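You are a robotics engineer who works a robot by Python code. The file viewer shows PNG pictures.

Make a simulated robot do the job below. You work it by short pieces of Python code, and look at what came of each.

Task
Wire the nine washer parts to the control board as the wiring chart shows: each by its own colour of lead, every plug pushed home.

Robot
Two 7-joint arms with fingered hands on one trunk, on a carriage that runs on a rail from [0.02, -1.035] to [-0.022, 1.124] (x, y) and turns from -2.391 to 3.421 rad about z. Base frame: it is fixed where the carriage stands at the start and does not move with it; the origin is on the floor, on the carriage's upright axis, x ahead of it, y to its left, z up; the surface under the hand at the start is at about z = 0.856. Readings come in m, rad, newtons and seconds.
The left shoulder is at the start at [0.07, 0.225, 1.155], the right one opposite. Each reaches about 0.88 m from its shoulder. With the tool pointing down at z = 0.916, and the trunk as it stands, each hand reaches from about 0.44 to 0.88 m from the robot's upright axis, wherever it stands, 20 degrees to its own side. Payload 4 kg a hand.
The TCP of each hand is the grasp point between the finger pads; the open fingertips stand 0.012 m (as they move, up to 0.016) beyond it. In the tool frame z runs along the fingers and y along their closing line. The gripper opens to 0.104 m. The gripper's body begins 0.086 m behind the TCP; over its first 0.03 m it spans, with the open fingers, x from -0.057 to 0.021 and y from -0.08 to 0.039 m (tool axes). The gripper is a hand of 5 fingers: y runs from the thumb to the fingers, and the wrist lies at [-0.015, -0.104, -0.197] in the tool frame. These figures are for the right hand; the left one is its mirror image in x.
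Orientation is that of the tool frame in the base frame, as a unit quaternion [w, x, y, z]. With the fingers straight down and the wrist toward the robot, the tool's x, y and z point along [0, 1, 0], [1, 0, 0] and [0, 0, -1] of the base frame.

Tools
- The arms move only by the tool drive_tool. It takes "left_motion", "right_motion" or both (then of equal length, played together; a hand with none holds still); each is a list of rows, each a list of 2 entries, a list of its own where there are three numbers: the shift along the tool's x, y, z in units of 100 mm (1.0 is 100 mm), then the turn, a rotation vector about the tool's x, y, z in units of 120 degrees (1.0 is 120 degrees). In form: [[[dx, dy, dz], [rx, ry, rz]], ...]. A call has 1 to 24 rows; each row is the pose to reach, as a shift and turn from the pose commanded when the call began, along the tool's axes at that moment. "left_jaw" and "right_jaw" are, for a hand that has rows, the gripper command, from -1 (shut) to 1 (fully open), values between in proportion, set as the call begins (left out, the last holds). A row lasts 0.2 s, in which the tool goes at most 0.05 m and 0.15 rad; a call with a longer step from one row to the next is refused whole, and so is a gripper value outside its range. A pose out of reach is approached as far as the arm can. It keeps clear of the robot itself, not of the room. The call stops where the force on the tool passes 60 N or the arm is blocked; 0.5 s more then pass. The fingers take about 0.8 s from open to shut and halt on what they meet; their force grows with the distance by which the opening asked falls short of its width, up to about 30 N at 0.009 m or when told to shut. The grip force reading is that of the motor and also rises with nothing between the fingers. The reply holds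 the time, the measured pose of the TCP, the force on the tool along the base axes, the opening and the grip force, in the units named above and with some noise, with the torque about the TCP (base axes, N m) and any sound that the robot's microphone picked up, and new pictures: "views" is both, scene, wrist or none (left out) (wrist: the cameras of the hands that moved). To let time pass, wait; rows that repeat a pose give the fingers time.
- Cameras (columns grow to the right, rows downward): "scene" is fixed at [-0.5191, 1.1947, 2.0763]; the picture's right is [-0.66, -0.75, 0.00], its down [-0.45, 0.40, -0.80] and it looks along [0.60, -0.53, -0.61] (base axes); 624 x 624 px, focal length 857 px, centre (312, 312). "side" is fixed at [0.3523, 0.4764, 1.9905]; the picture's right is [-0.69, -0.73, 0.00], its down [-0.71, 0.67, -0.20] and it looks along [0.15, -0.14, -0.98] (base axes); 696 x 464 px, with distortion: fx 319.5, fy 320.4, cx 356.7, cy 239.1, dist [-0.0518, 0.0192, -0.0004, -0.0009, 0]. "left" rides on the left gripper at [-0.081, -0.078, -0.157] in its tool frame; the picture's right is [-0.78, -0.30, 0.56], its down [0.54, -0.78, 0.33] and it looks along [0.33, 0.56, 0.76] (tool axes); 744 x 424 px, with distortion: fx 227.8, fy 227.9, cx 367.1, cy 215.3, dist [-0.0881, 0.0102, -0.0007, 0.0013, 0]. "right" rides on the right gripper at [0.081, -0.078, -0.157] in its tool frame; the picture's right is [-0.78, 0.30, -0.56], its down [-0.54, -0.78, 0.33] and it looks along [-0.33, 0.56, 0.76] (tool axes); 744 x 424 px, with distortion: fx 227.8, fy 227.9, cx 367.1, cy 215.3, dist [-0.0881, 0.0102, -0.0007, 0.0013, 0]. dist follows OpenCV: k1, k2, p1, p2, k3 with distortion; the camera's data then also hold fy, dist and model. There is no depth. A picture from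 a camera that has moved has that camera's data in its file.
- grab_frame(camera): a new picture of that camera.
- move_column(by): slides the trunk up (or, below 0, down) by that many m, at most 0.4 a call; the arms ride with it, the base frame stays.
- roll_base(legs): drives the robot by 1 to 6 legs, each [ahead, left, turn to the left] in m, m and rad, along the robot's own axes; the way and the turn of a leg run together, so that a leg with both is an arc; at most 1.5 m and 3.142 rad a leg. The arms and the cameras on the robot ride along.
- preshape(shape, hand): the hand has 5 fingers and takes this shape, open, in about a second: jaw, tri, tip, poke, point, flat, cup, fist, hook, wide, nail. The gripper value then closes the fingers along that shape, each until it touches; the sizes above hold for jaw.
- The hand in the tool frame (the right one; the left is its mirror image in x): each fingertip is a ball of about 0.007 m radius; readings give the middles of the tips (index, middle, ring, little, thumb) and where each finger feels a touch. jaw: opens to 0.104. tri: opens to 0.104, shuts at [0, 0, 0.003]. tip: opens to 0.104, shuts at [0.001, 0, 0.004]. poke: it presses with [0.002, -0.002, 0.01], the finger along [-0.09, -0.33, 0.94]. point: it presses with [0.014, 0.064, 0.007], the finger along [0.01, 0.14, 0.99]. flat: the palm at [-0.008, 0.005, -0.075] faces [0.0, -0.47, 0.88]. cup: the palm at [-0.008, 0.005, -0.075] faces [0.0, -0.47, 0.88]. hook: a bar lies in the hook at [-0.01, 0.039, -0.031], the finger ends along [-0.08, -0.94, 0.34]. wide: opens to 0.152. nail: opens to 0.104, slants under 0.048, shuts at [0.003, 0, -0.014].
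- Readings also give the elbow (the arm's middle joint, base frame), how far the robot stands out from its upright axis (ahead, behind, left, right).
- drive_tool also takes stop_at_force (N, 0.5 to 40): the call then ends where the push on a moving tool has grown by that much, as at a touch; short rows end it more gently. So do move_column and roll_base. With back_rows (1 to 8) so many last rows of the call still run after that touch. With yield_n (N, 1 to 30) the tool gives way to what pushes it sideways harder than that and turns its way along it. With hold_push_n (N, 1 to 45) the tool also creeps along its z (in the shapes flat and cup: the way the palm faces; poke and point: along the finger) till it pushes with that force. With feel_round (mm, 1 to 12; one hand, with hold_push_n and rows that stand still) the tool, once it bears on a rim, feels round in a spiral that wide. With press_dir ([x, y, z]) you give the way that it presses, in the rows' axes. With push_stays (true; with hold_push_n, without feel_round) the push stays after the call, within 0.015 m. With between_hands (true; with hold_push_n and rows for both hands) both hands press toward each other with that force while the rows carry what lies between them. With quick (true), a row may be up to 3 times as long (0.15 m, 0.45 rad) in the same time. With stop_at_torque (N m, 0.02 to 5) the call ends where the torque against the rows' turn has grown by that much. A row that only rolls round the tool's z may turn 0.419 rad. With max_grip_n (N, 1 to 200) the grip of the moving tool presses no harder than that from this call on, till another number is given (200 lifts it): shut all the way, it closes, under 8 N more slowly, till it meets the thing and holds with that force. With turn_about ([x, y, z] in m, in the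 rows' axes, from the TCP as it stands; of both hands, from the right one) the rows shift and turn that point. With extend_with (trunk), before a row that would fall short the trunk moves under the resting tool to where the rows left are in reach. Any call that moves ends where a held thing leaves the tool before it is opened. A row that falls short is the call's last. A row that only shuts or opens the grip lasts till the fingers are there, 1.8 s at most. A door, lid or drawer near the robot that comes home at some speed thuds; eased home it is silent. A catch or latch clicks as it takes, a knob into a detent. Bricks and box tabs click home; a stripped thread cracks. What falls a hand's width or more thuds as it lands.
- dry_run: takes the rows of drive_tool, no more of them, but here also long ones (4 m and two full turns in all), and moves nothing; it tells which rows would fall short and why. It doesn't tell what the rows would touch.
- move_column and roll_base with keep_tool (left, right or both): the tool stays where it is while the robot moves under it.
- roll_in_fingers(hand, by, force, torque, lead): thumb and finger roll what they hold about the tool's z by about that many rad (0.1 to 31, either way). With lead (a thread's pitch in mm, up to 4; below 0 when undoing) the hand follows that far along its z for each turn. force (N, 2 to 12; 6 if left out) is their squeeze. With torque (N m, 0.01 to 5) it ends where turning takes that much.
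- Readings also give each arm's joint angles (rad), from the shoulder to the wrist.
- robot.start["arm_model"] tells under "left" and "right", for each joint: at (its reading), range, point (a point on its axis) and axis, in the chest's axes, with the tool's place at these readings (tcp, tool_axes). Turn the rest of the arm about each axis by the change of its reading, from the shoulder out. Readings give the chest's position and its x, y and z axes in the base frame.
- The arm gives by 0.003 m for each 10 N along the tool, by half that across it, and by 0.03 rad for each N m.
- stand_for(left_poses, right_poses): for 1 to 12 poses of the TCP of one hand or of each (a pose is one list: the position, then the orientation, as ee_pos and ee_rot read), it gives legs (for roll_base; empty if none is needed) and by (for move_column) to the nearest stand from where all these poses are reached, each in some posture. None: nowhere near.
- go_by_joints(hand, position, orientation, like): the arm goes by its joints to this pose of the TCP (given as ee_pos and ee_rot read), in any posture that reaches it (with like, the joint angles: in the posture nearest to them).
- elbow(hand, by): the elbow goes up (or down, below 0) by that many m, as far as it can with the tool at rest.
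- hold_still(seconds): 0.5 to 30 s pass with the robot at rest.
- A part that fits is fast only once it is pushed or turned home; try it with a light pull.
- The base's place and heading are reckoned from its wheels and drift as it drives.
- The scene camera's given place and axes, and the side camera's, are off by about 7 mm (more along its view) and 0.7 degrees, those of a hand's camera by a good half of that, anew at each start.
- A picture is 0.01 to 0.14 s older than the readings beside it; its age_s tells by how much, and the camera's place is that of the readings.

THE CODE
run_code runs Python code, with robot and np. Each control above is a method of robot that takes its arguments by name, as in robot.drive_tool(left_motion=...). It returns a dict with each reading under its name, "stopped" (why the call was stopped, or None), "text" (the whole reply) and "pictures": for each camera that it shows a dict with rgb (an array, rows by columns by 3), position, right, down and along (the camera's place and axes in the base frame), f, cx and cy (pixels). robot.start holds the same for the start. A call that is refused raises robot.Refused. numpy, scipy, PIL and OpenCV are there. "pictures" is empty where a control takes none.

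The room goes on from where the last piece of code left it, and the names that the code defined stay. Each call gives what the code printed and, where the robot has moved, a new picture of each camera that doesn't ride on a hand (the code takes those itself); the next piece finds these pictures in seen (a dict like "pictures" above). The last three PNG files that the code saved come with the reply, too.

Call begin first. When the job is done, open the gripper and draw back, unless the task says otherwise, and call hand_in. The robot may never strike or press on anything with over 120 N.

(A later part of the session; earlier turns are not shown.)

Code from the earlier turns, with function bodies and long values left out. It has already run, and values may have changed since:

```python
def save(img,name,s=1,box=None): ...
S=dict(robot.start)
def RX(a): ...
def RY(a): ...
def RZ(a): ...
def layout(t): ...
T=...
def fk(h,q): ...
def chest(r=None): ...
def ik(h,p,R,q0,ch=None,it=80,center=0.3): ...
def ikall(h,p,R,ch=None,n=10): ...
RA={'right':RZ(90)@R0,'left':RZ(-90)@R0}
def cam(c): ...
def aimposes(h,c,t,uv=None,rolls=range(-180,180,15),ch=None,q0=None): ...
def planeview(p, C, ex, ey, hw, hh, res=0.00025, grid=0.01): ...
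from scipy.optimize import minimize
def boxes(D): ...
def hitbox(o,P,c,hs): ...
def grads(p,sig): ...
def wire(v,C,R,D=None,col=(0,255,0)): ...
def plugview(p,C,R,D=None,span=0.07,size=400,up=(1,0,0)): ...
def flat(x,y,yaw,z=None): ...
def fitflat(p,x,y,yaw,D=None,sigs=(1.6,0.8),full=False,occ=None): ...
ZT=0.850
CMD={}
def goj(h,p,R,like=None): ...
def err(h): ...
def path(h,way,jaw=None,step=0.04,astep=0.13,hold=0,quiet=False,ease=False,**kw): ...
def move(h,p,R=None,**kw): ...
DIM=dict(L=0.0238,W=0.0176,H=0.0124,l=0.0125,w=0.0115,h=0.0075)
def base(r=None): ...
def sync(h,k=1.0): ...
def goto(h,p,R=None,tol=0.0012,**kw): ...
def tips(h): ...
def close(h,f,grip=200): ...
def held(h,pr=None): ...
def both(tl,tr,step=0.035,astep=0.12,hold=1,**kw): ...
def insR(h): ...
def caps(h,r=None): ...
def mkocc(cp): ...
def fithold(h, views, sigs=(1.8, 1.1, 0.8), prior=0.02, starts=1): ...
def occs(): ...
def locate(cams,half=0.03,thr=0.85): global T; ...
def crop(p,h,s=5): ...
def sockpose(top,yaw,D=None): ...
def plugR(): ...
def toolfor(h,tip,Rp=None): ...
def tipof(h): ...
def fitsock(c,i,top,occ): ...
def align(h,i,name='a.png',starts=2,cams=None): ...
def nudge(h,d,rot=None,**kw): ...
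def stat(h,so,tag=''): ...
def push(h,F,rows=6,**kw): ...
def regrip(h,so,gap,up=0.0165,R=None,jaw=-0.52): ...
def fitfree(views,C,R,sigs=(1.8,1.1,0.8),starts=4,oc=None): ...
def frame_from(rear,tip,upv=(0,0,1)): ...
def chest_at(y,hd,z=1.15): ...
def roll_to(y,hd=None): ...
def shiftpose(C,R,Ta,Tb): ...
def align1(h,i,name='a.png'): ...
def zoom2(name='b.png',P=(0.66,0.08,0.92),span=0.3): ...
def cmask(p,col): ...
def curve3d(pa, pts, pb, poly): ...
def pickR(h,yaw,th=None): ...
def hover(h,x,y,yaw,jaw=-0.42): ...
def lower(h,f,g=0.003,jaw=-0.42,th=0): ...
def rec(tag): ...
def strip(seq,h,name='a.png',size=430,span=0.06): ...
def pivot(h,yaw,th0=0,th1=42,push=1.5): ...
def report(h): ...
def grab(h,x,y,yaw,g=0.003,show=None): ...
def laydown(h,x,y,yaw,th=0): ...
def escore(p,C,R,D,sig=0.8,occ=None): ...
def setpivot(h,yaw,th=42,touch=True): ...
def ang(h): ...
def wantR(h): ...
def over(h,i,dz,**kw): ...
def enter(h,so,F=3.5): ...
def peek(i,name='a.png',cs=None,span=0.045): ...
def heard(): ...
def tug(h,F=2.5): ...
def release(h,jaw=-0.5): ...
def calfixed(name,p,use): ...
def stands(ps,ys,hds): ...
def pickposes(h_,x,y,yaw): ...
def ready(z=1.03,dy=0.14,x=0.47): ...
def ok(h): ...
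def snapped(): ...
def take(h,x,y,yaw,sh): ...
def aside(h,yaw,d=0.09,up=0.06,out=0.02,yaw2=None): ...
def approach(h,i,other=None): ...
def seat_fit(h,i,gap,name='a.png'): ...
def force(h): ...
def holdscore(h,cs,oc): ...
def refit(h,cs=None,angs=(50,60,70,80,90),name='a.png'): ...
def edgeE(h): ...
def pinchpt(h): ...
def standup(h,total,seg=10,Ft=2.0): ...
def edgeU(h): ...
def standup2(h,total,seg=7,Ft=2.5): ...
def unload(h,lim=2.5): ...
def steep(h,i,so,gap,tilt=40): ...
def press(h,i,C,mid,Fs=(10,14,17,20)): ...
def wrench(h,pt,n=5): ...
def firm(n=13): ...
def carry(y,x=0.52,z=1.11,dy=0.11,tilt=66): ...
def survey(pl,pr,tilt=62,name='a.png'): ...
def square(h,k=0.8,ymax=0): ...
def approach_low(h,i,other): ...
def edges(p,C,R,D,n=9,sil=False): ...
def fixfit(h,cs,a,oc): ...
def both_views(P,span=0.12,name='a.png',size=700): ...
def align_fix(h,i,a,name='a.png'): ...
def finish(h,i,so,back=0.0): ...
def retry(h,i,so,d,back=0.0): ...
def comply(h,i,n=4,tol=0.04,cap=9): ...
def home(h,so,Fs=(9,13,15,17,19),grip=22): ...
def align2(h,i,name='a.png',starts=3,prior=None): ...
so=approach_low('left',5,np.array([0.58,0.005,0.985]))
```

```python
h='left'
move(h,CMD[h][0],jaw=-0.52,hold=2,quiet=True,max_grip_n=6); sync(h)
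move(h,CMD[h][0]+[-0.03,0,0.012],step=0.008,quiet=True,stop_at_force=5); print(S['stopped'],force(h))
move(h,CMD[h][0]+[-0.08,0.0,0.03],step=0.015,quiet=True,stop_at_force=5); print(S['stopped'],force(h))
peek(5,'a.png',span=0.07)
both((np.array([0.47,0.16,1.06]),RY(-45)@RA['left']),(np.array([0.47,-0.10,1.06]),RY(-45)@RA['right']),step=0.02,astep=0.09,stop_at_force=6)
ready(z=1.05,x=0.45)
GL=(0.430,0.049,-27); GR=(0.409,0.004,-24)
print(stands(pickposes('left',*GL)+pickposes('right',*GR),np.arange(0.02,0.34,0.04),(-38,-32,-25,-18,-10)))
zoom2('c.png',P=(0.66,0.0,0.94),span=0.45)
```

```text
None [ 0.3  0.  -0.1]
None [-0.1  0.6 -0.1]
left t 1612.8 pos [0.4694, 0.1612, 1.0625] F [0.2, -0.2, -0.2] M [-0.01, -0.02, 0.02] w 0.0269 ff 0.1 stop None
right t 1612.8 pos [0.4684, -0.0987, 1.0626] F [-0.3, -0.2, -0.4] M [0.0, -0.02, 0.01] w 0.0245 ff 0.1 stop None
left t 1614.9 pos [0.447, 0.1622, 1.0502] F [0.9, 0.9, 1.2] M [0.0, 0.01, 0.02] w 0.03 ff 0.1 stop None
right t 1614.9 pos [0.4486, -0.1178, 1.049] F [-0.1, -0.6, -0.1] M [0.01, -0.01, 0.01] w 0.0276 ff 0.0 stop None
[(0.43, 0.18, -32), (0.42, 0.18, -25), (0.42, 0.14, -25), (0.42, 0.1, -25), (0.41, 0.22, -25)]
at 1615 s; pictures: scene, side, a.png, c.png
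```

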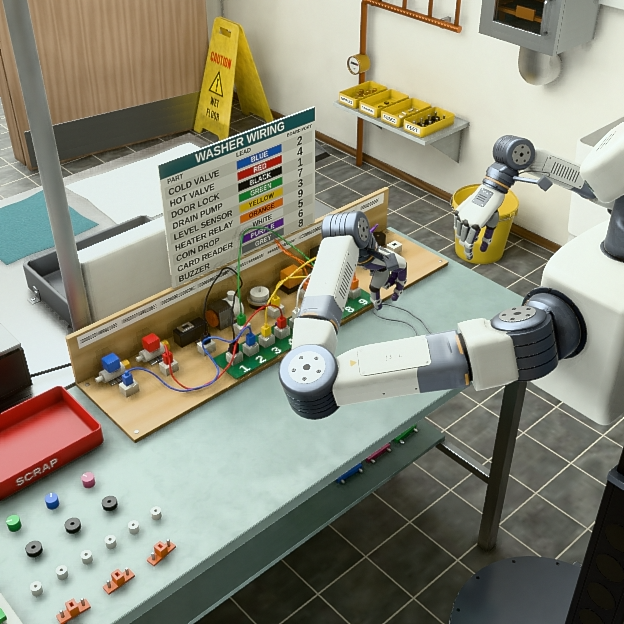

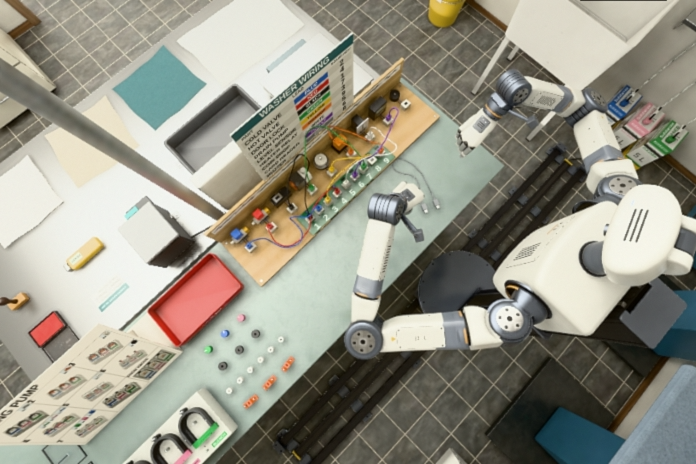

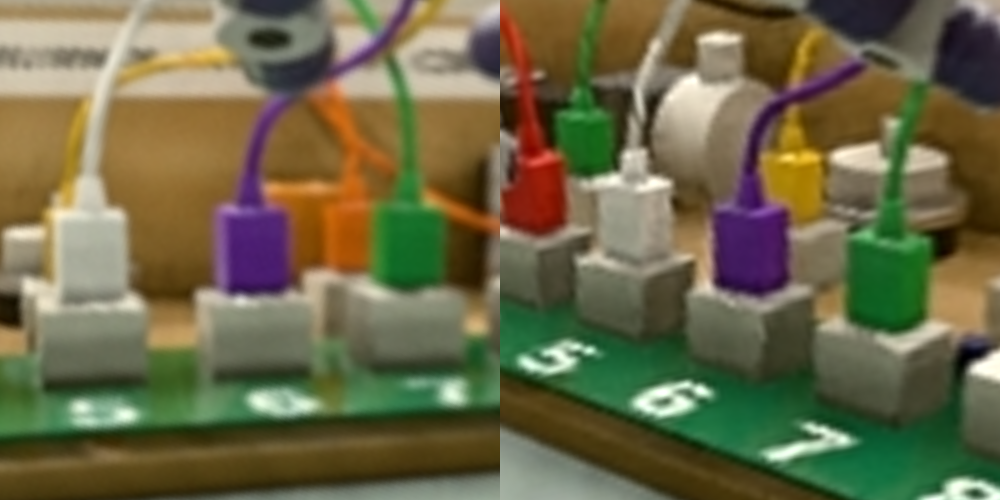

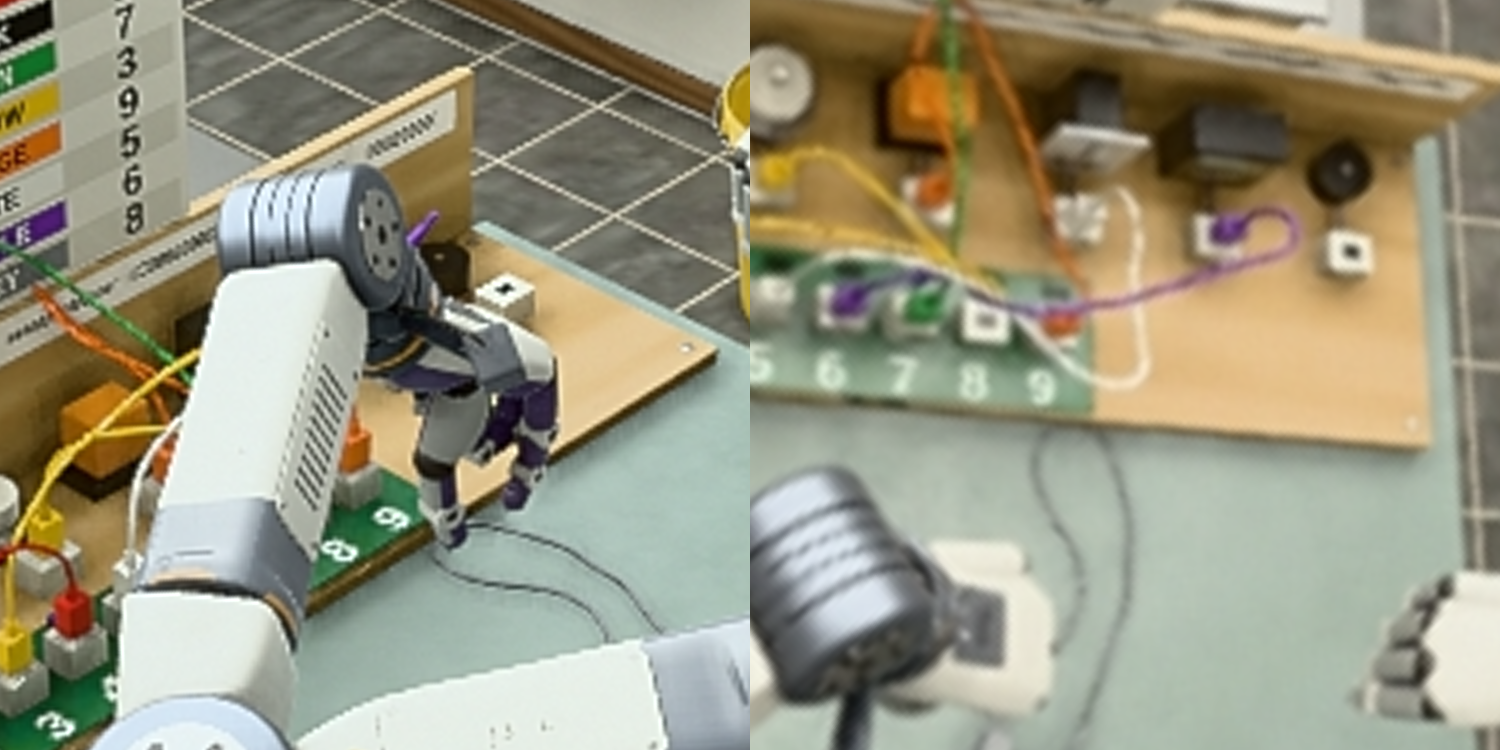

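```python
roll_to(0.16); roll_to(0.16,-26); ready(z=1.0,dy=0.11,x=0.44)
cs=[cam('left'),cam('right')]; oc=occs(); ims=[]
for P in (GL,GR):
    for c in cs:
        f=fitflat(c,*P,sigs=(2.5,1.6,0.8),occ=oc); print(np.round(f,4)); ims.append(plugview(c,*flat(*f[:3]),size=400))
save(np.vstack([np.hstack(ims[:2]),np.hstack(ims[2:])]),'a.png')
save(np.vstack([c['rgb'] for c in cs]),'b.png')
```

```text
base [-0.002   0.1628  0.003 ] None
base [-0.005   0.1622 -0.459 ] None
left t 1620.8 pos [0.4357, 0.0664, 1.001] F [0.9, 0.3, 0.0] M [-0.01, 0.0, -0.04] w 0.0301 ff 0.0 stop None
right t 1620.8 pos [0.3409, -0.1331, 1.0003] F [1.5, -0.5, -0.8] M [0.0, -0.01, 0.01] w 0.0276 ff 0.0 stop None
[  0.4297   0.0484 -19.7862   1.5842]
[0.4322 0.0449 8.2921 1.6767]
[ 0.4112  0.0065 -1.8034  1.1255]
[  0.4101   0.0009 -42.0748   1.819 ]
at 1621 s; pictures: scene, side, a.png, b.png
```

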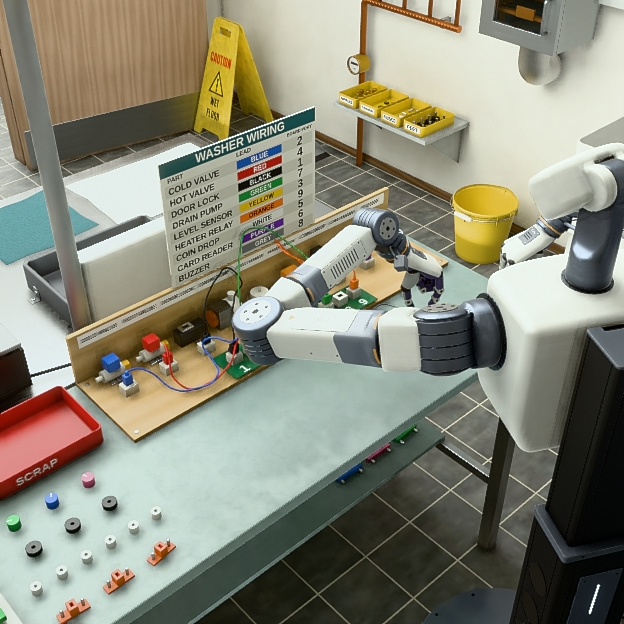

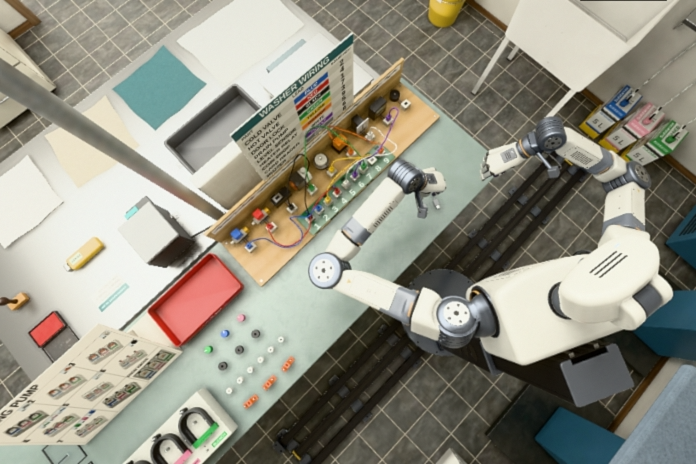

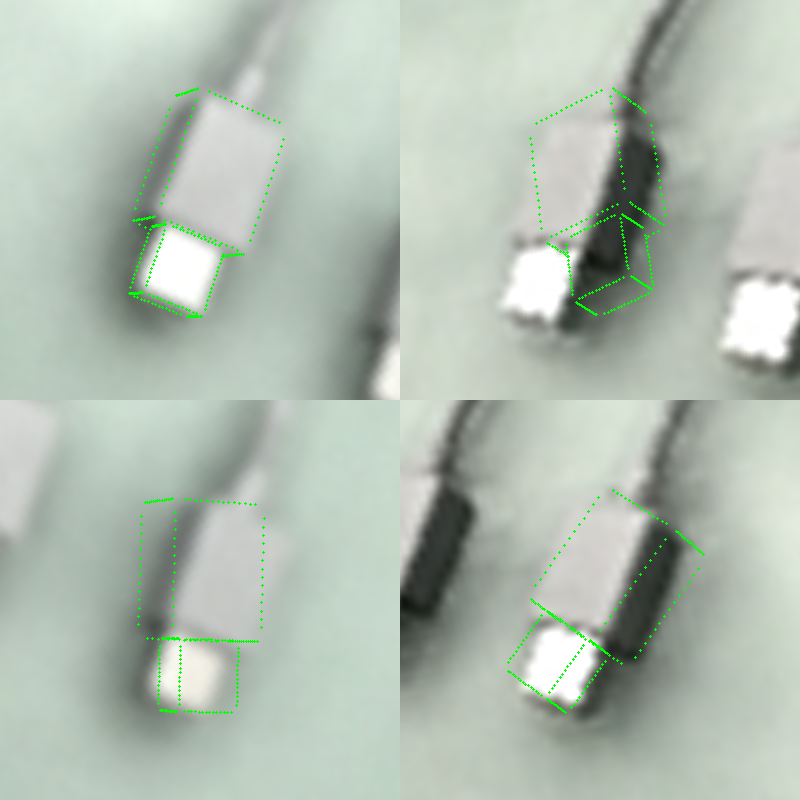

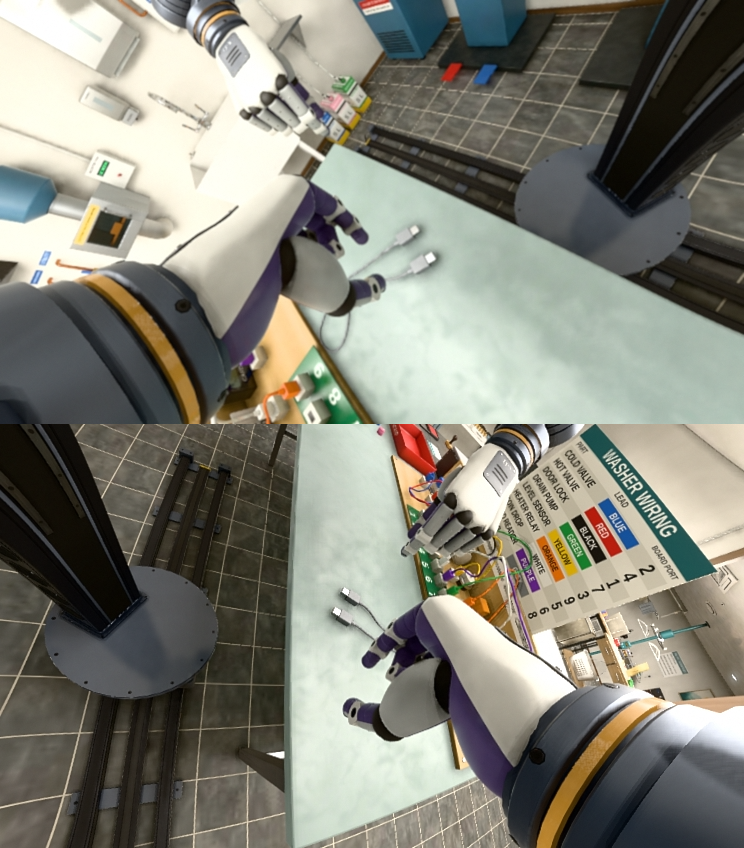

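```python
def fitgrey(cs,x,y,yaw,occ,wy=0.004):
    best=None
    for dx,dy in((0,0),(2,0),(-2,0),(0,2),(0,-2)):
        v=np.array([x*1000+dx,y*1000+dy,yaw/3.])
        for sig in(1.1,0.8):
            f=lambda v:-sum(escore(p,np.array([v[0]/1000,v[1]/1000,ZT+DIM['H']/2]),RZ(180+v[2]*3),DIM,sig,occ) for p in cs)+wy*(v[2]*3-yaw)**2
            s=minimize(f,v,method='Nelder-Mead',options=dict(initial_simplex=np.vstack([v,v+np.eye(3)*sig*0.8]),xatol=0.03,fatol=1e-4)); v=s.x
        if best is None or s.fun<best[0]: best=(s.fun,v)
    v=best[1]; return v[0]/1000,v[1]/1000,v[2]*3,-best[0]
ims=[]
for P in ((0.4297,0.0484,-20),(0.410,0.003,-20)):
    for c in cs:
        f=fitgrey([c],*P,oc); print(np.round(f,4)); ims.append(plugview(c,*flat(*f[:3]),size=400))
save(np.vstack([np.hstack(ims[:2]),np.hstack(ims[2:])]),'a.png')
def hover2(h,x,y,yaw,jaw=-0.42):
    R=pickR(h,yaw,0); u=RZ(yaw)[:,0]
    goto(h,np.array([x,y,ZT+0.045])+u*0.012,R,jaw=jaw,tol=0.005)
    c=cam(h); f=fitgrey([c],x,y,yaw,mkocc(caps(h))); print('fit',np.round(f,4))
    return c,f
c,fL=hover2('left',0.4297,0.0484,-20)
save(plugview(c,*flat(*fL[:3]),size=600),'b.png')
```

```text
[  0.4296   0.0484 -19.9907   1.5842]
[  0.4285   0.0474 -20.4361   1.8766]
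[  0.4122   0.0029 -19.8991   1.1741]
[  0.4094   0.0032 -21.5534   1.889 ]
fit [  0.4284   0.048  -21.6467   1.0144]
at 1622 s; pictures: scene, side, a.png, b.png
```

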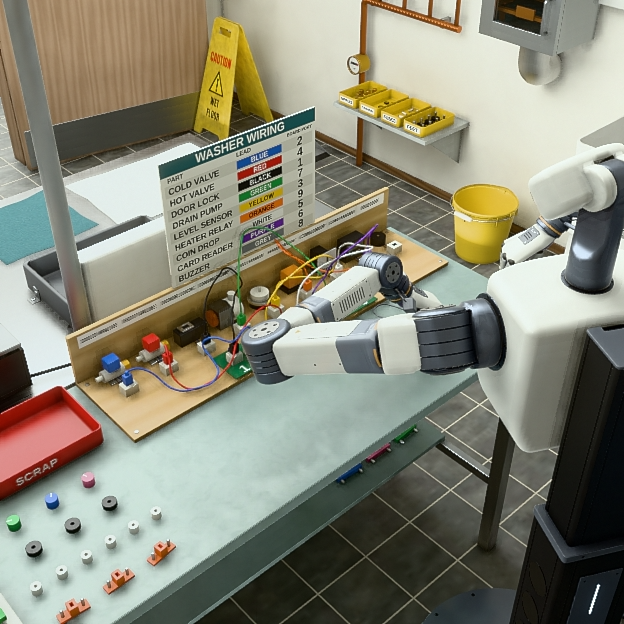

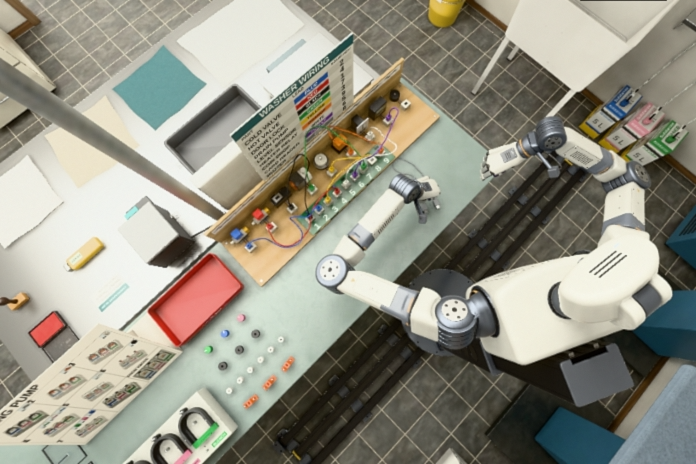

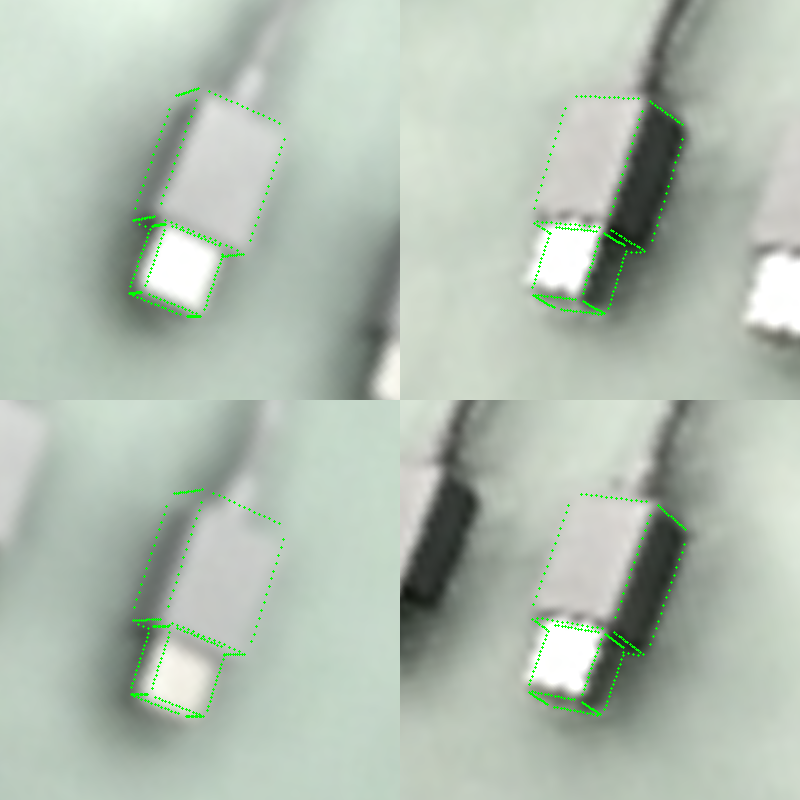

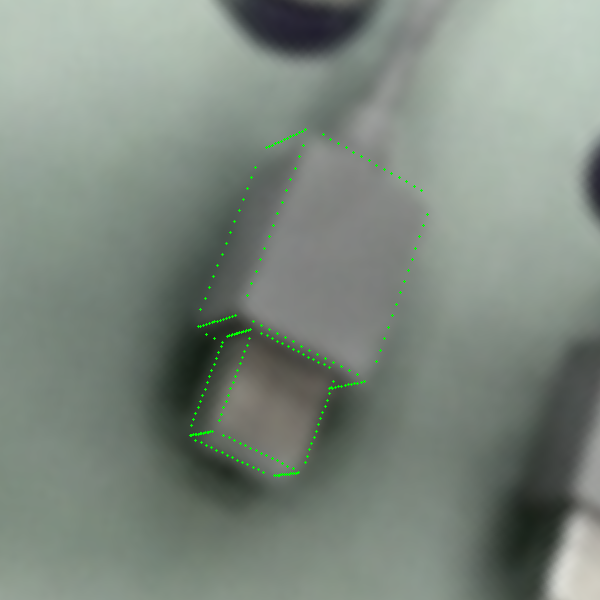

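```python
hover_old=hover; hover=hover2
sh=[]
f=take('left',0.4286,0.048,-21,sh)
if f is not None: print(aside('left',f[2],d=0.085,out=0.025))
save(np.hstack(sh),'a.png')
```

```text
fit [  0.429    0.0469 -22.1622   0.9839]
lowered: xy err [ 0.2 -0.3] z 0.8626 [[-0.0031, 0.024, 0.0119], None, None, None, None]
closed 0.0143 6.4 [[-0.0003, 0.0085, 0.0046], None, None, None, [-0.0004, -0.0097, 0.0028]]
left held 0.0143 6.4 [[-0.0003, 0.0085, 0.0046], None, None, None, [-0.0004, -0.0097, 0.0028]]
pivoted, z 0.8623 [[-0.0015, 0.0086, 0.0034], None, None, None, [-0.0009, -0.0101, 0.0038]]
left moved mm [-0.5 -0.4 -0.4] deg [ 1.7 -7.9  2.6] score 2.17
left angle to tool z 63.3 contacts in plug frame [[-2.9, 9.1, 2.2], [-5.1, -8.5, 2.5]] ff 10.0
left held 0.0106 10.0 [[-0.0013, 0.0078, 0.0035], None, None, None, [0.0002, -0.0099, 0.0029]]
left held 0.0096 9.5 [[-0.0011, 0.009, 0.0047], None, None, None, [0.0003, -0.0091, 0.0031]]
True
at 1638 s; pictures: scene, side, a.png
```

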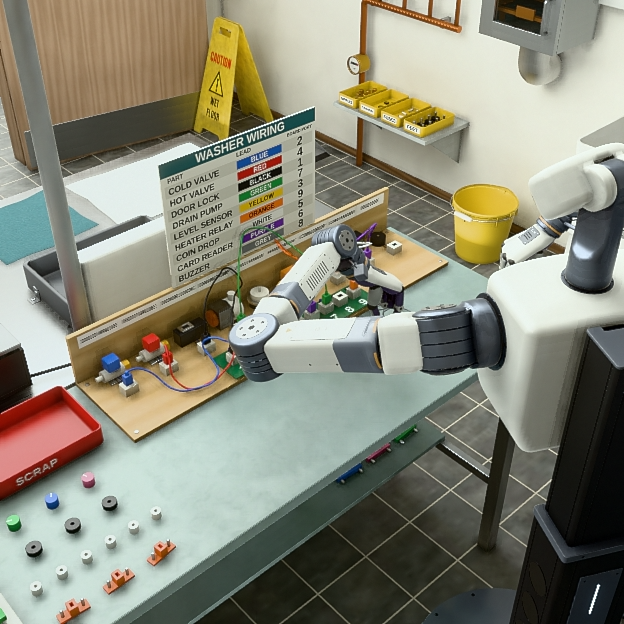

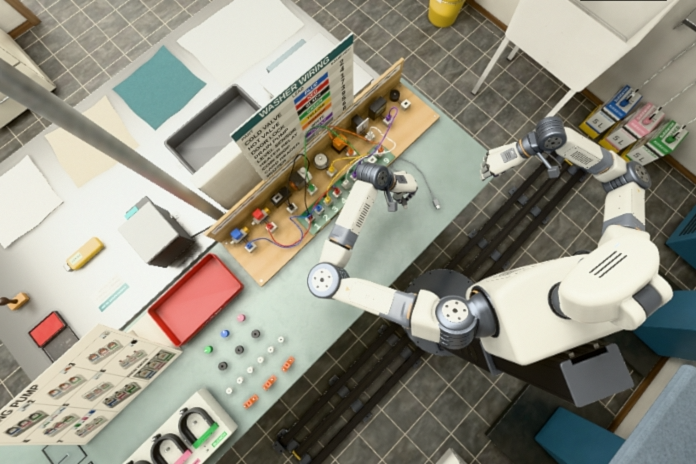

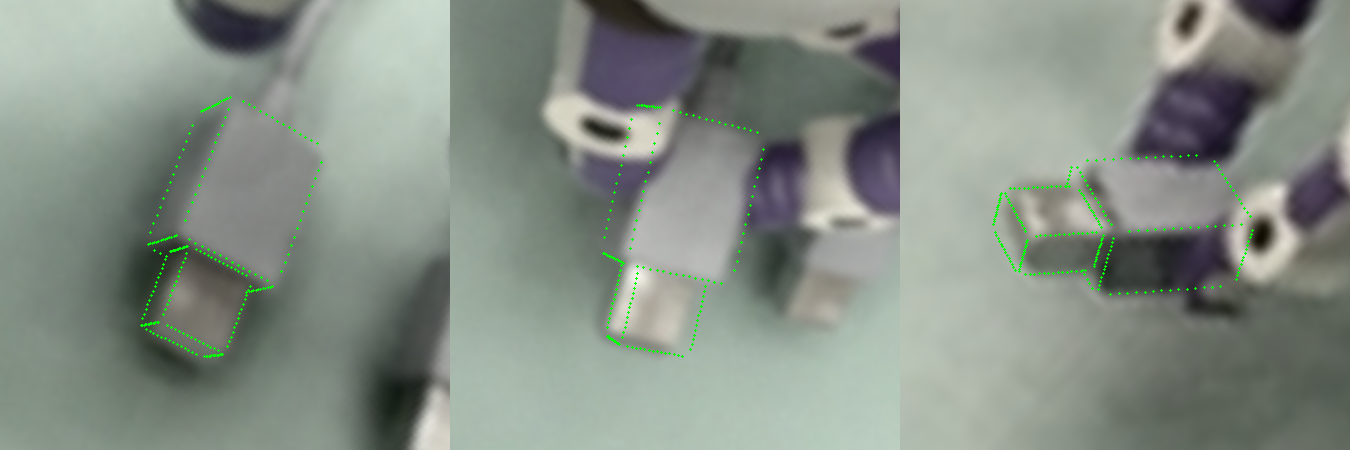

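```python
c=cam('right'); f0=fitgrey([c],0.4094,0.0032,-21.5,occs()); print(np.round(f0,4)); im0=plugview(c,*flat(*f0[:3]),size=500)
c,fR=hover2('right',*f0[:3])
save(np.hstack([im0,plugview(c,*flat(*fR[:3]),size=500)]),'a.png'); ok('left')
```

```text
[  0.4097   0.0028 -21.9907   2.1113]
fit [  0.4094   0.0024 -22.8739   1.5601]
left held 0.0096 10.1 [[-0.0017, 0.0093, 0.0041], None, None, None, [0.0001, -0.0089, 0.0029]]
at 1640 s; pictures: scene, side, a.png
```

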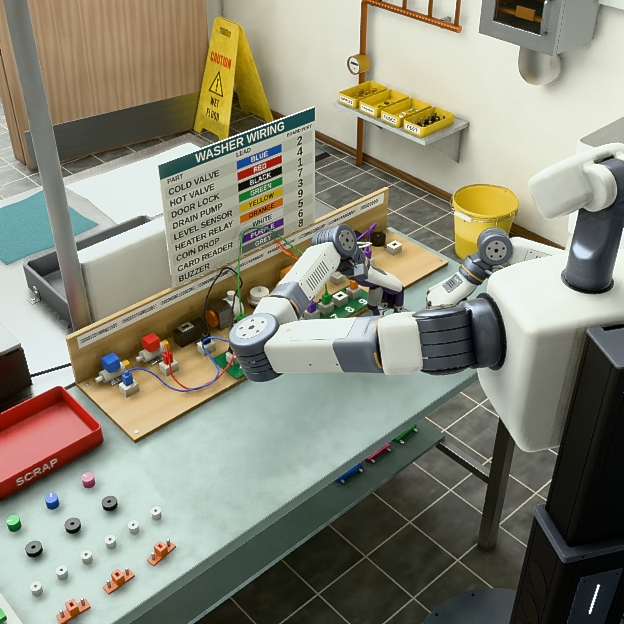

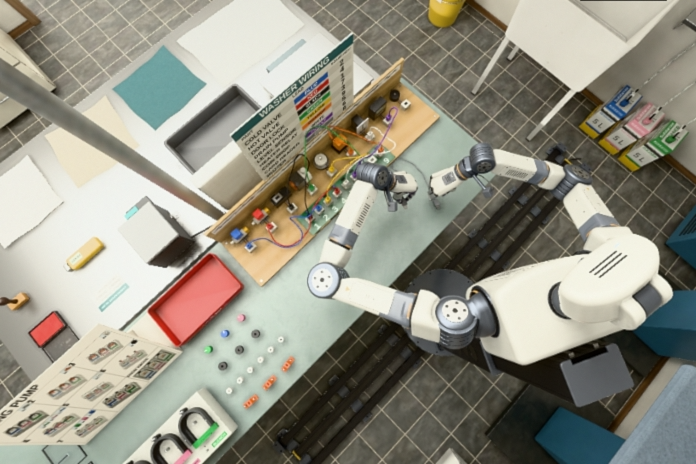

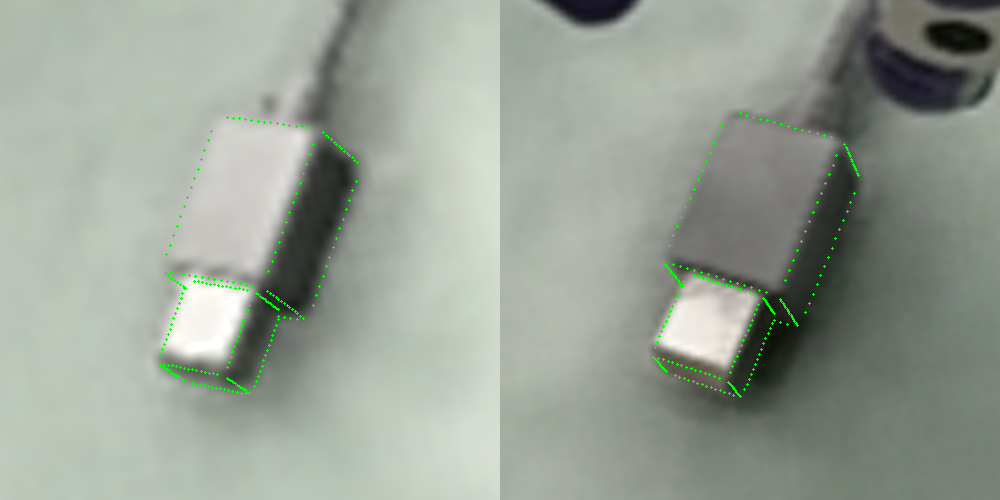

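```python
sh=[]
f2=take('right',*fR[:3],sh)
save(np.hstack(sh),'a.png')
if f2 is not None and ok('left'):
    firm(12)
    h='right'; move(h,CMD[h][0]+[0.003,-0.015,0.06],pickR(h,f2[2],10),step=0.012,quiet=True)
    print(CMD['left'][0],CMD['right'][0])
    both((np.array([0.455,0.09,1.06]),pickR('left',-22,-20)),(np.array([0.39,-0.065,1.06]),pickR('right',-22,-20)),step=0.015,astep=0.08,stop_at_force=6)
    ok('left'); ok('right')
    zoom2('c.png',P=(0.55,0.0,1.0),span=0.45)
```

```text
fit [  0.4094   0.0034 -23.7532   1.5945]
lowered: xy err [1.1 0.2] z 0.8617 [[0.0036, 0.0241, 0.0132], None, None, None, None]
closed 0.0112 5.9 [[0.001, 0.0089, 0.0056], None, None, None, [0.0011, -0.0102, 0.0031]]
right held 0.0112 5.9 [[0.001, 0.0089, 0.0056], None, None, None, [0.0011, -0.0102, 0.0031]]
pivoted, z 0.8625 [[-0.0004, 0.0081, 0.0045], None, None, None, [0.0014, -0.0096, 0.0032]]
right moved mm [-0.9  0.4  1.3] deg [  2.7 -13.9  -1.2] score 2.49
right angle to tool z 69.0 contacts in plug frame [[-2.1, -8.8, 1.0], [-3.2, 9.3, 1.1]] ff 9.5
right held 0.0105 9.5 [[0.001, 0.0076, 0.0044], None, None, None, [0.0007, -0.0105, 0.0033]]
left held 0.0092 9.7 [[-0.0008, 0.0088, 0.0035], None, None, None, [-0.0012, -0.0092, 0.0032]]
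[0.4885 0.1142 0.9474] [ 0.4192 -0.0119  0.949 ]
left t 1660.2 pos [0.4542, 0.0901, 1.06] F [0.7, -0.6, -0.2] M [-0.01, 0.02, 0.0] w 0.0102 ff 12.1 stop None
right t 1660.2 pos [0.3902, -0.0667, 1.0608] F [-0.7, 0.3, 0.0] M [0.0, 0.02, 0.0] w 0.0106 ff 12.3 stop None
   > left_touch: [[-0.0011, 0.0074, 0.0037], -, -, -, [-0.0017, -0.0096, 0.0036]]
   > right_touch: [[0.0014, 0.0075, 0.0036], -, -, -, [0.0015, -0.0094, 0.0025]]
left held 0.0102 12.1 [[-0.0011, 0.0074, 0.0037], None, None, None, [-0.0017, -0.0096, 0.0036]]
right held 0.0106 12.3 [[0.0014, 0.0075, 0.0036], None, None, None, [0.0015, -0.0094, 0.0025]]
at 1660 s; pictures: scene, side, a.png, c.png
```

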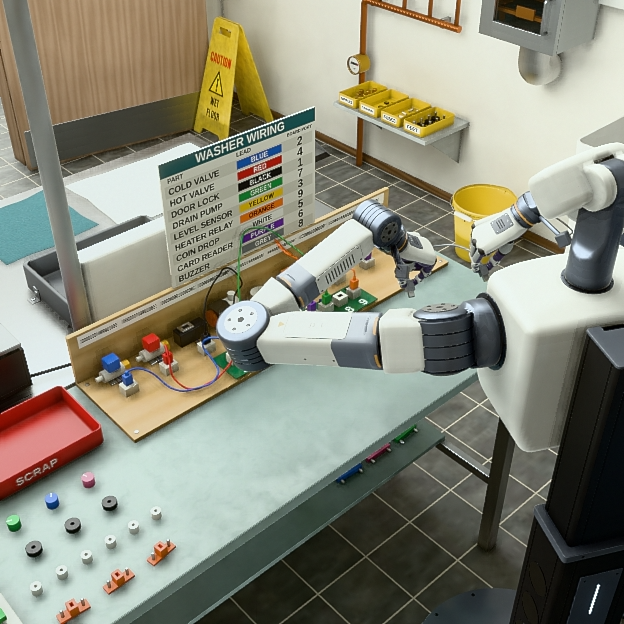

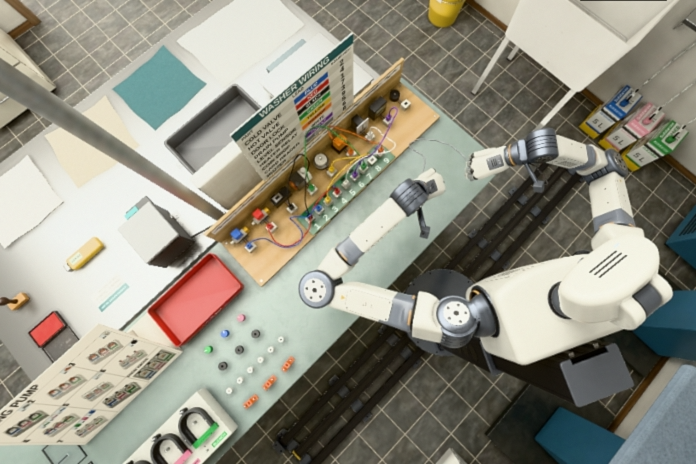

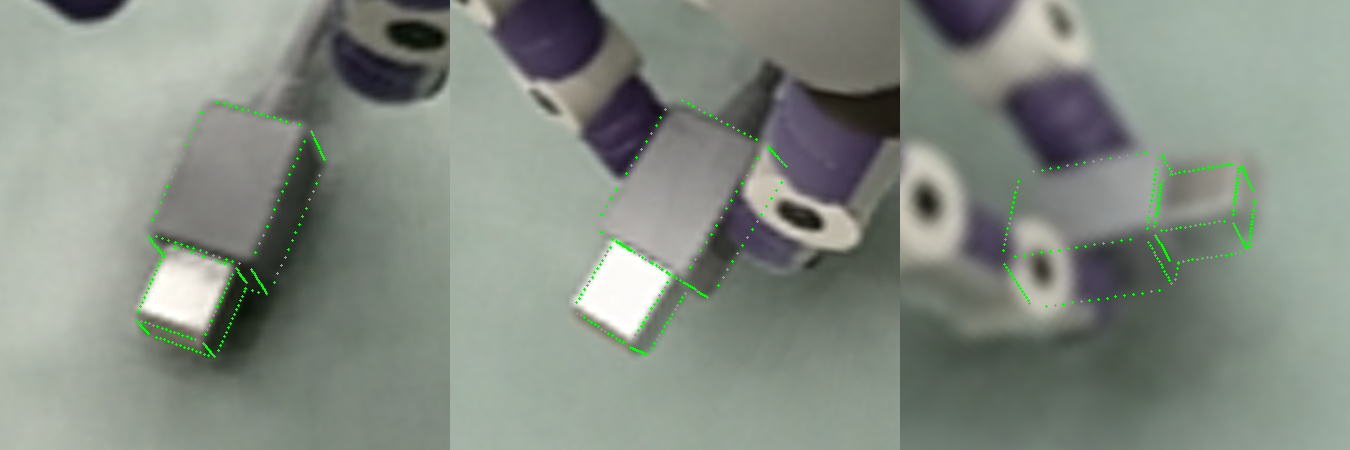

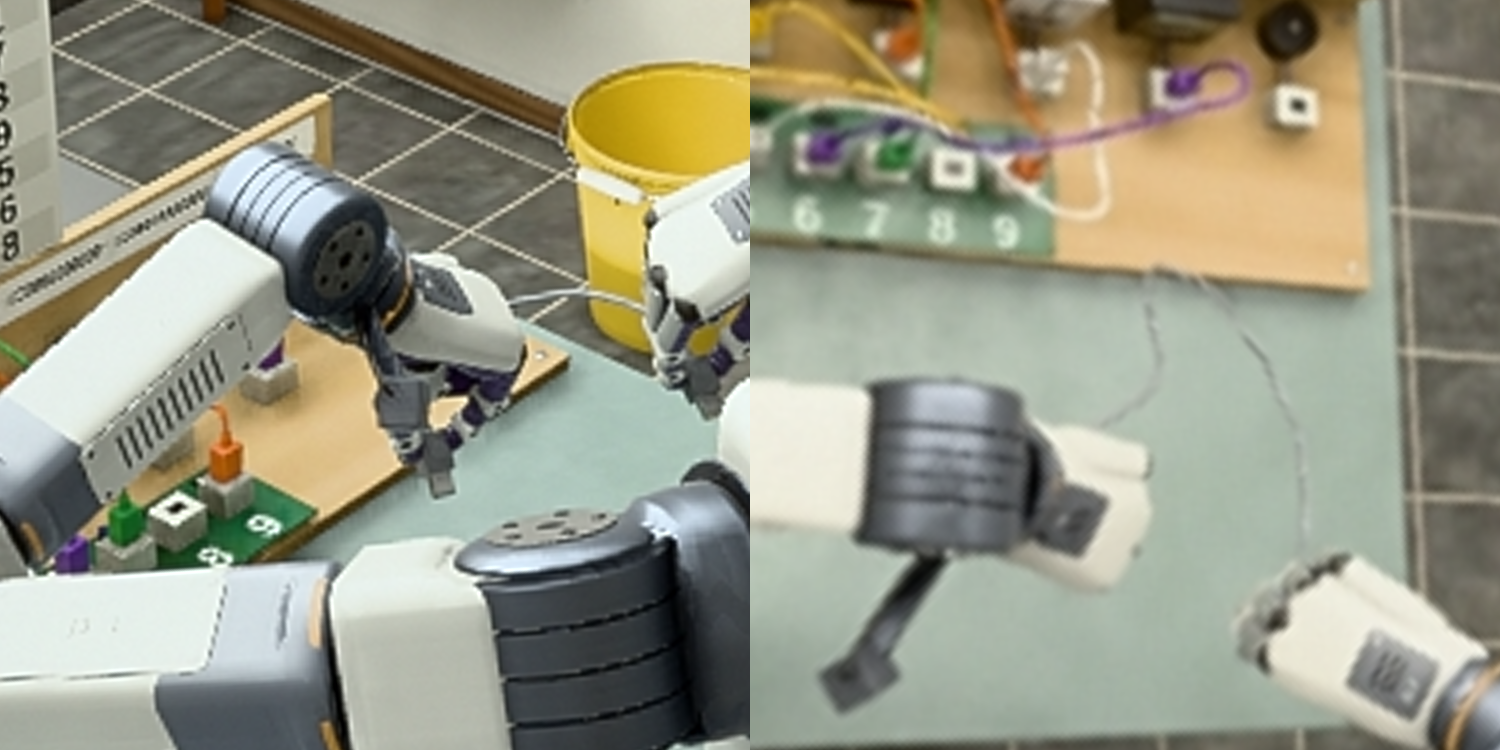

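```python
print(carry(-0.07,dy=0.10,tilt=64))
survey(np.array([0.575,-0.035,1.045]),np.array([0.59,-0.205,1.03]),tilt=60)
zoom2('c.png',P=(0.66,-0.08,1.0),span=0.45)
```

```text
left t 1662.7 pos [0.5056, 0.0211, 1.1083] F [-0.9, 0.0, -0.6] M [-0.02, 0.0, 0.03] w 0.0102 ff 12.2 stop None
right t 1662.7 pos [0.4163, -0.157, 1.1104] F [0.2, 0.2, -0.6] M [-0.01, 0.01, -0.01] w 0.0106 ff 11.7 stop None
   > left_touch: [[-0.0009, 0.0089, 0.0046], -, -, -, [-0.0006, -0.0099, 0.0034]]
   > right_touch: [[0.0018, 0.0085, 0.0044], -, -, -, [0.0016, -0.0101, 0.0026]]
left held 0.0102 12.2 [[-0.0009, 0.0089, 0.0046], None, None, None, [-0.0006, -0.0099, 0.0034]]
right held 0.0106 11.7 [[0.0018, 0.0085, 0.0044], None, None, None, [0.0016, -0.0101, 0.0026]]
base [-0.0051  0.1661 -0.001 ] None
   > left_touch: [[-0.0003, 0.0084, 0.0039], -, -, -, [-0.0008, -0.01, 0.0027]]
   > right_touch: [[0.0013, 0.0077, 0.004], -, -, -, [0.0009, -0.0103, 0.003]]
base [ 0.0008 -0.0737 -0.004 ] None
   > left_touch: [[-0.0004, 0.0081, 0.004], -, -, -, [-0.0011, -0.0106, 0.0033]]
   > right_touch: [[0.0013, 0.008, 0.004], -, -, -, [0.0012, -0.0103, 0.0039]]
left held 0.0102 11.7 [[-0.0011, 0.0079, 0.0042], None, None, None, [-0.0012, -0.0101, 0.0029]]
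right held 0.0106 12.1 [[0.0006, 0.0077, 0.0033], None, None, None, [0.001, -0.0098, 0.0032]]
True
left t 1669.9 pos [0.5751, -0.0361, 1.0461] F [-0.3, 0.6, -0.4] M [0.02, 0.0, 0.02] w 0.0102 ff 11.7 stop None
right t 1669.9 pos [0.5913, -0.2029, 1.0266] F [-0.5, 1.8, 0.3] M [-0.02, -0.04, -0.02] w 0.0106 ff 12.2 stop None
   > left_touch: [[-0.0013, 0.0081, 0.004], -, -, -, [-0.0012, -0.0099, 0.0037]]
   > right_touch: [[0.001, 0.0078, 0.0036], -, -, -, [0.001, -0.01, 0.0028]]
board [0.6805 0.2027 0.8894 0.0247] [(0, [7], [-0.1, -0.2]), (1, [17], [0.2, -0.4])]
left held 0.0102 11.7 [[-0.0013, 0.0081, 0.004], None, None, None, [-0.0012, -0.0099, 0.0037]]
left moved mm [ 1.6 -1.   0.6] deg [ 0.2 -2.8  0.9] score 2.48
left moved mm [ 1.6 -0.7 -1.1] deg [-0.6  2.1 -1.1] score 2.59
left moved mm [ 3.3 -0.9 -2.1] deg [ 3.7  2.2 -8.6] score 1.97
left angle to tool z 65.9 contacts in plug frame [[-5.8, 9.6, 2.4], [-5.6, -8.4, 2.5]] ff 11.7
right held 0.0106 12.2 [[0.001, 0.0078, 0.0036], None, None, None, [0.001, -0.01, 0.0028]]
right moved mm [0.1 3.  1.6] deg [ -0.1 -11.6   1. ] score 2.71
right moved mm [0.2 3.4 0.3] deg [-1.3 -4.6 -0.5] score 2.89
right moved mm [-0.3  2.5 -1.5] deg [-0.5  4.9  3.1] score 2.98
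right angle to tool z 77.1 contacts in plug frame [[-4.5, -11.2, 2.1], [-3.7, 6.6, 3.1]] ff 12.2
at 1670 s; pictures: scene, side, t.png, a.png, c.png
```

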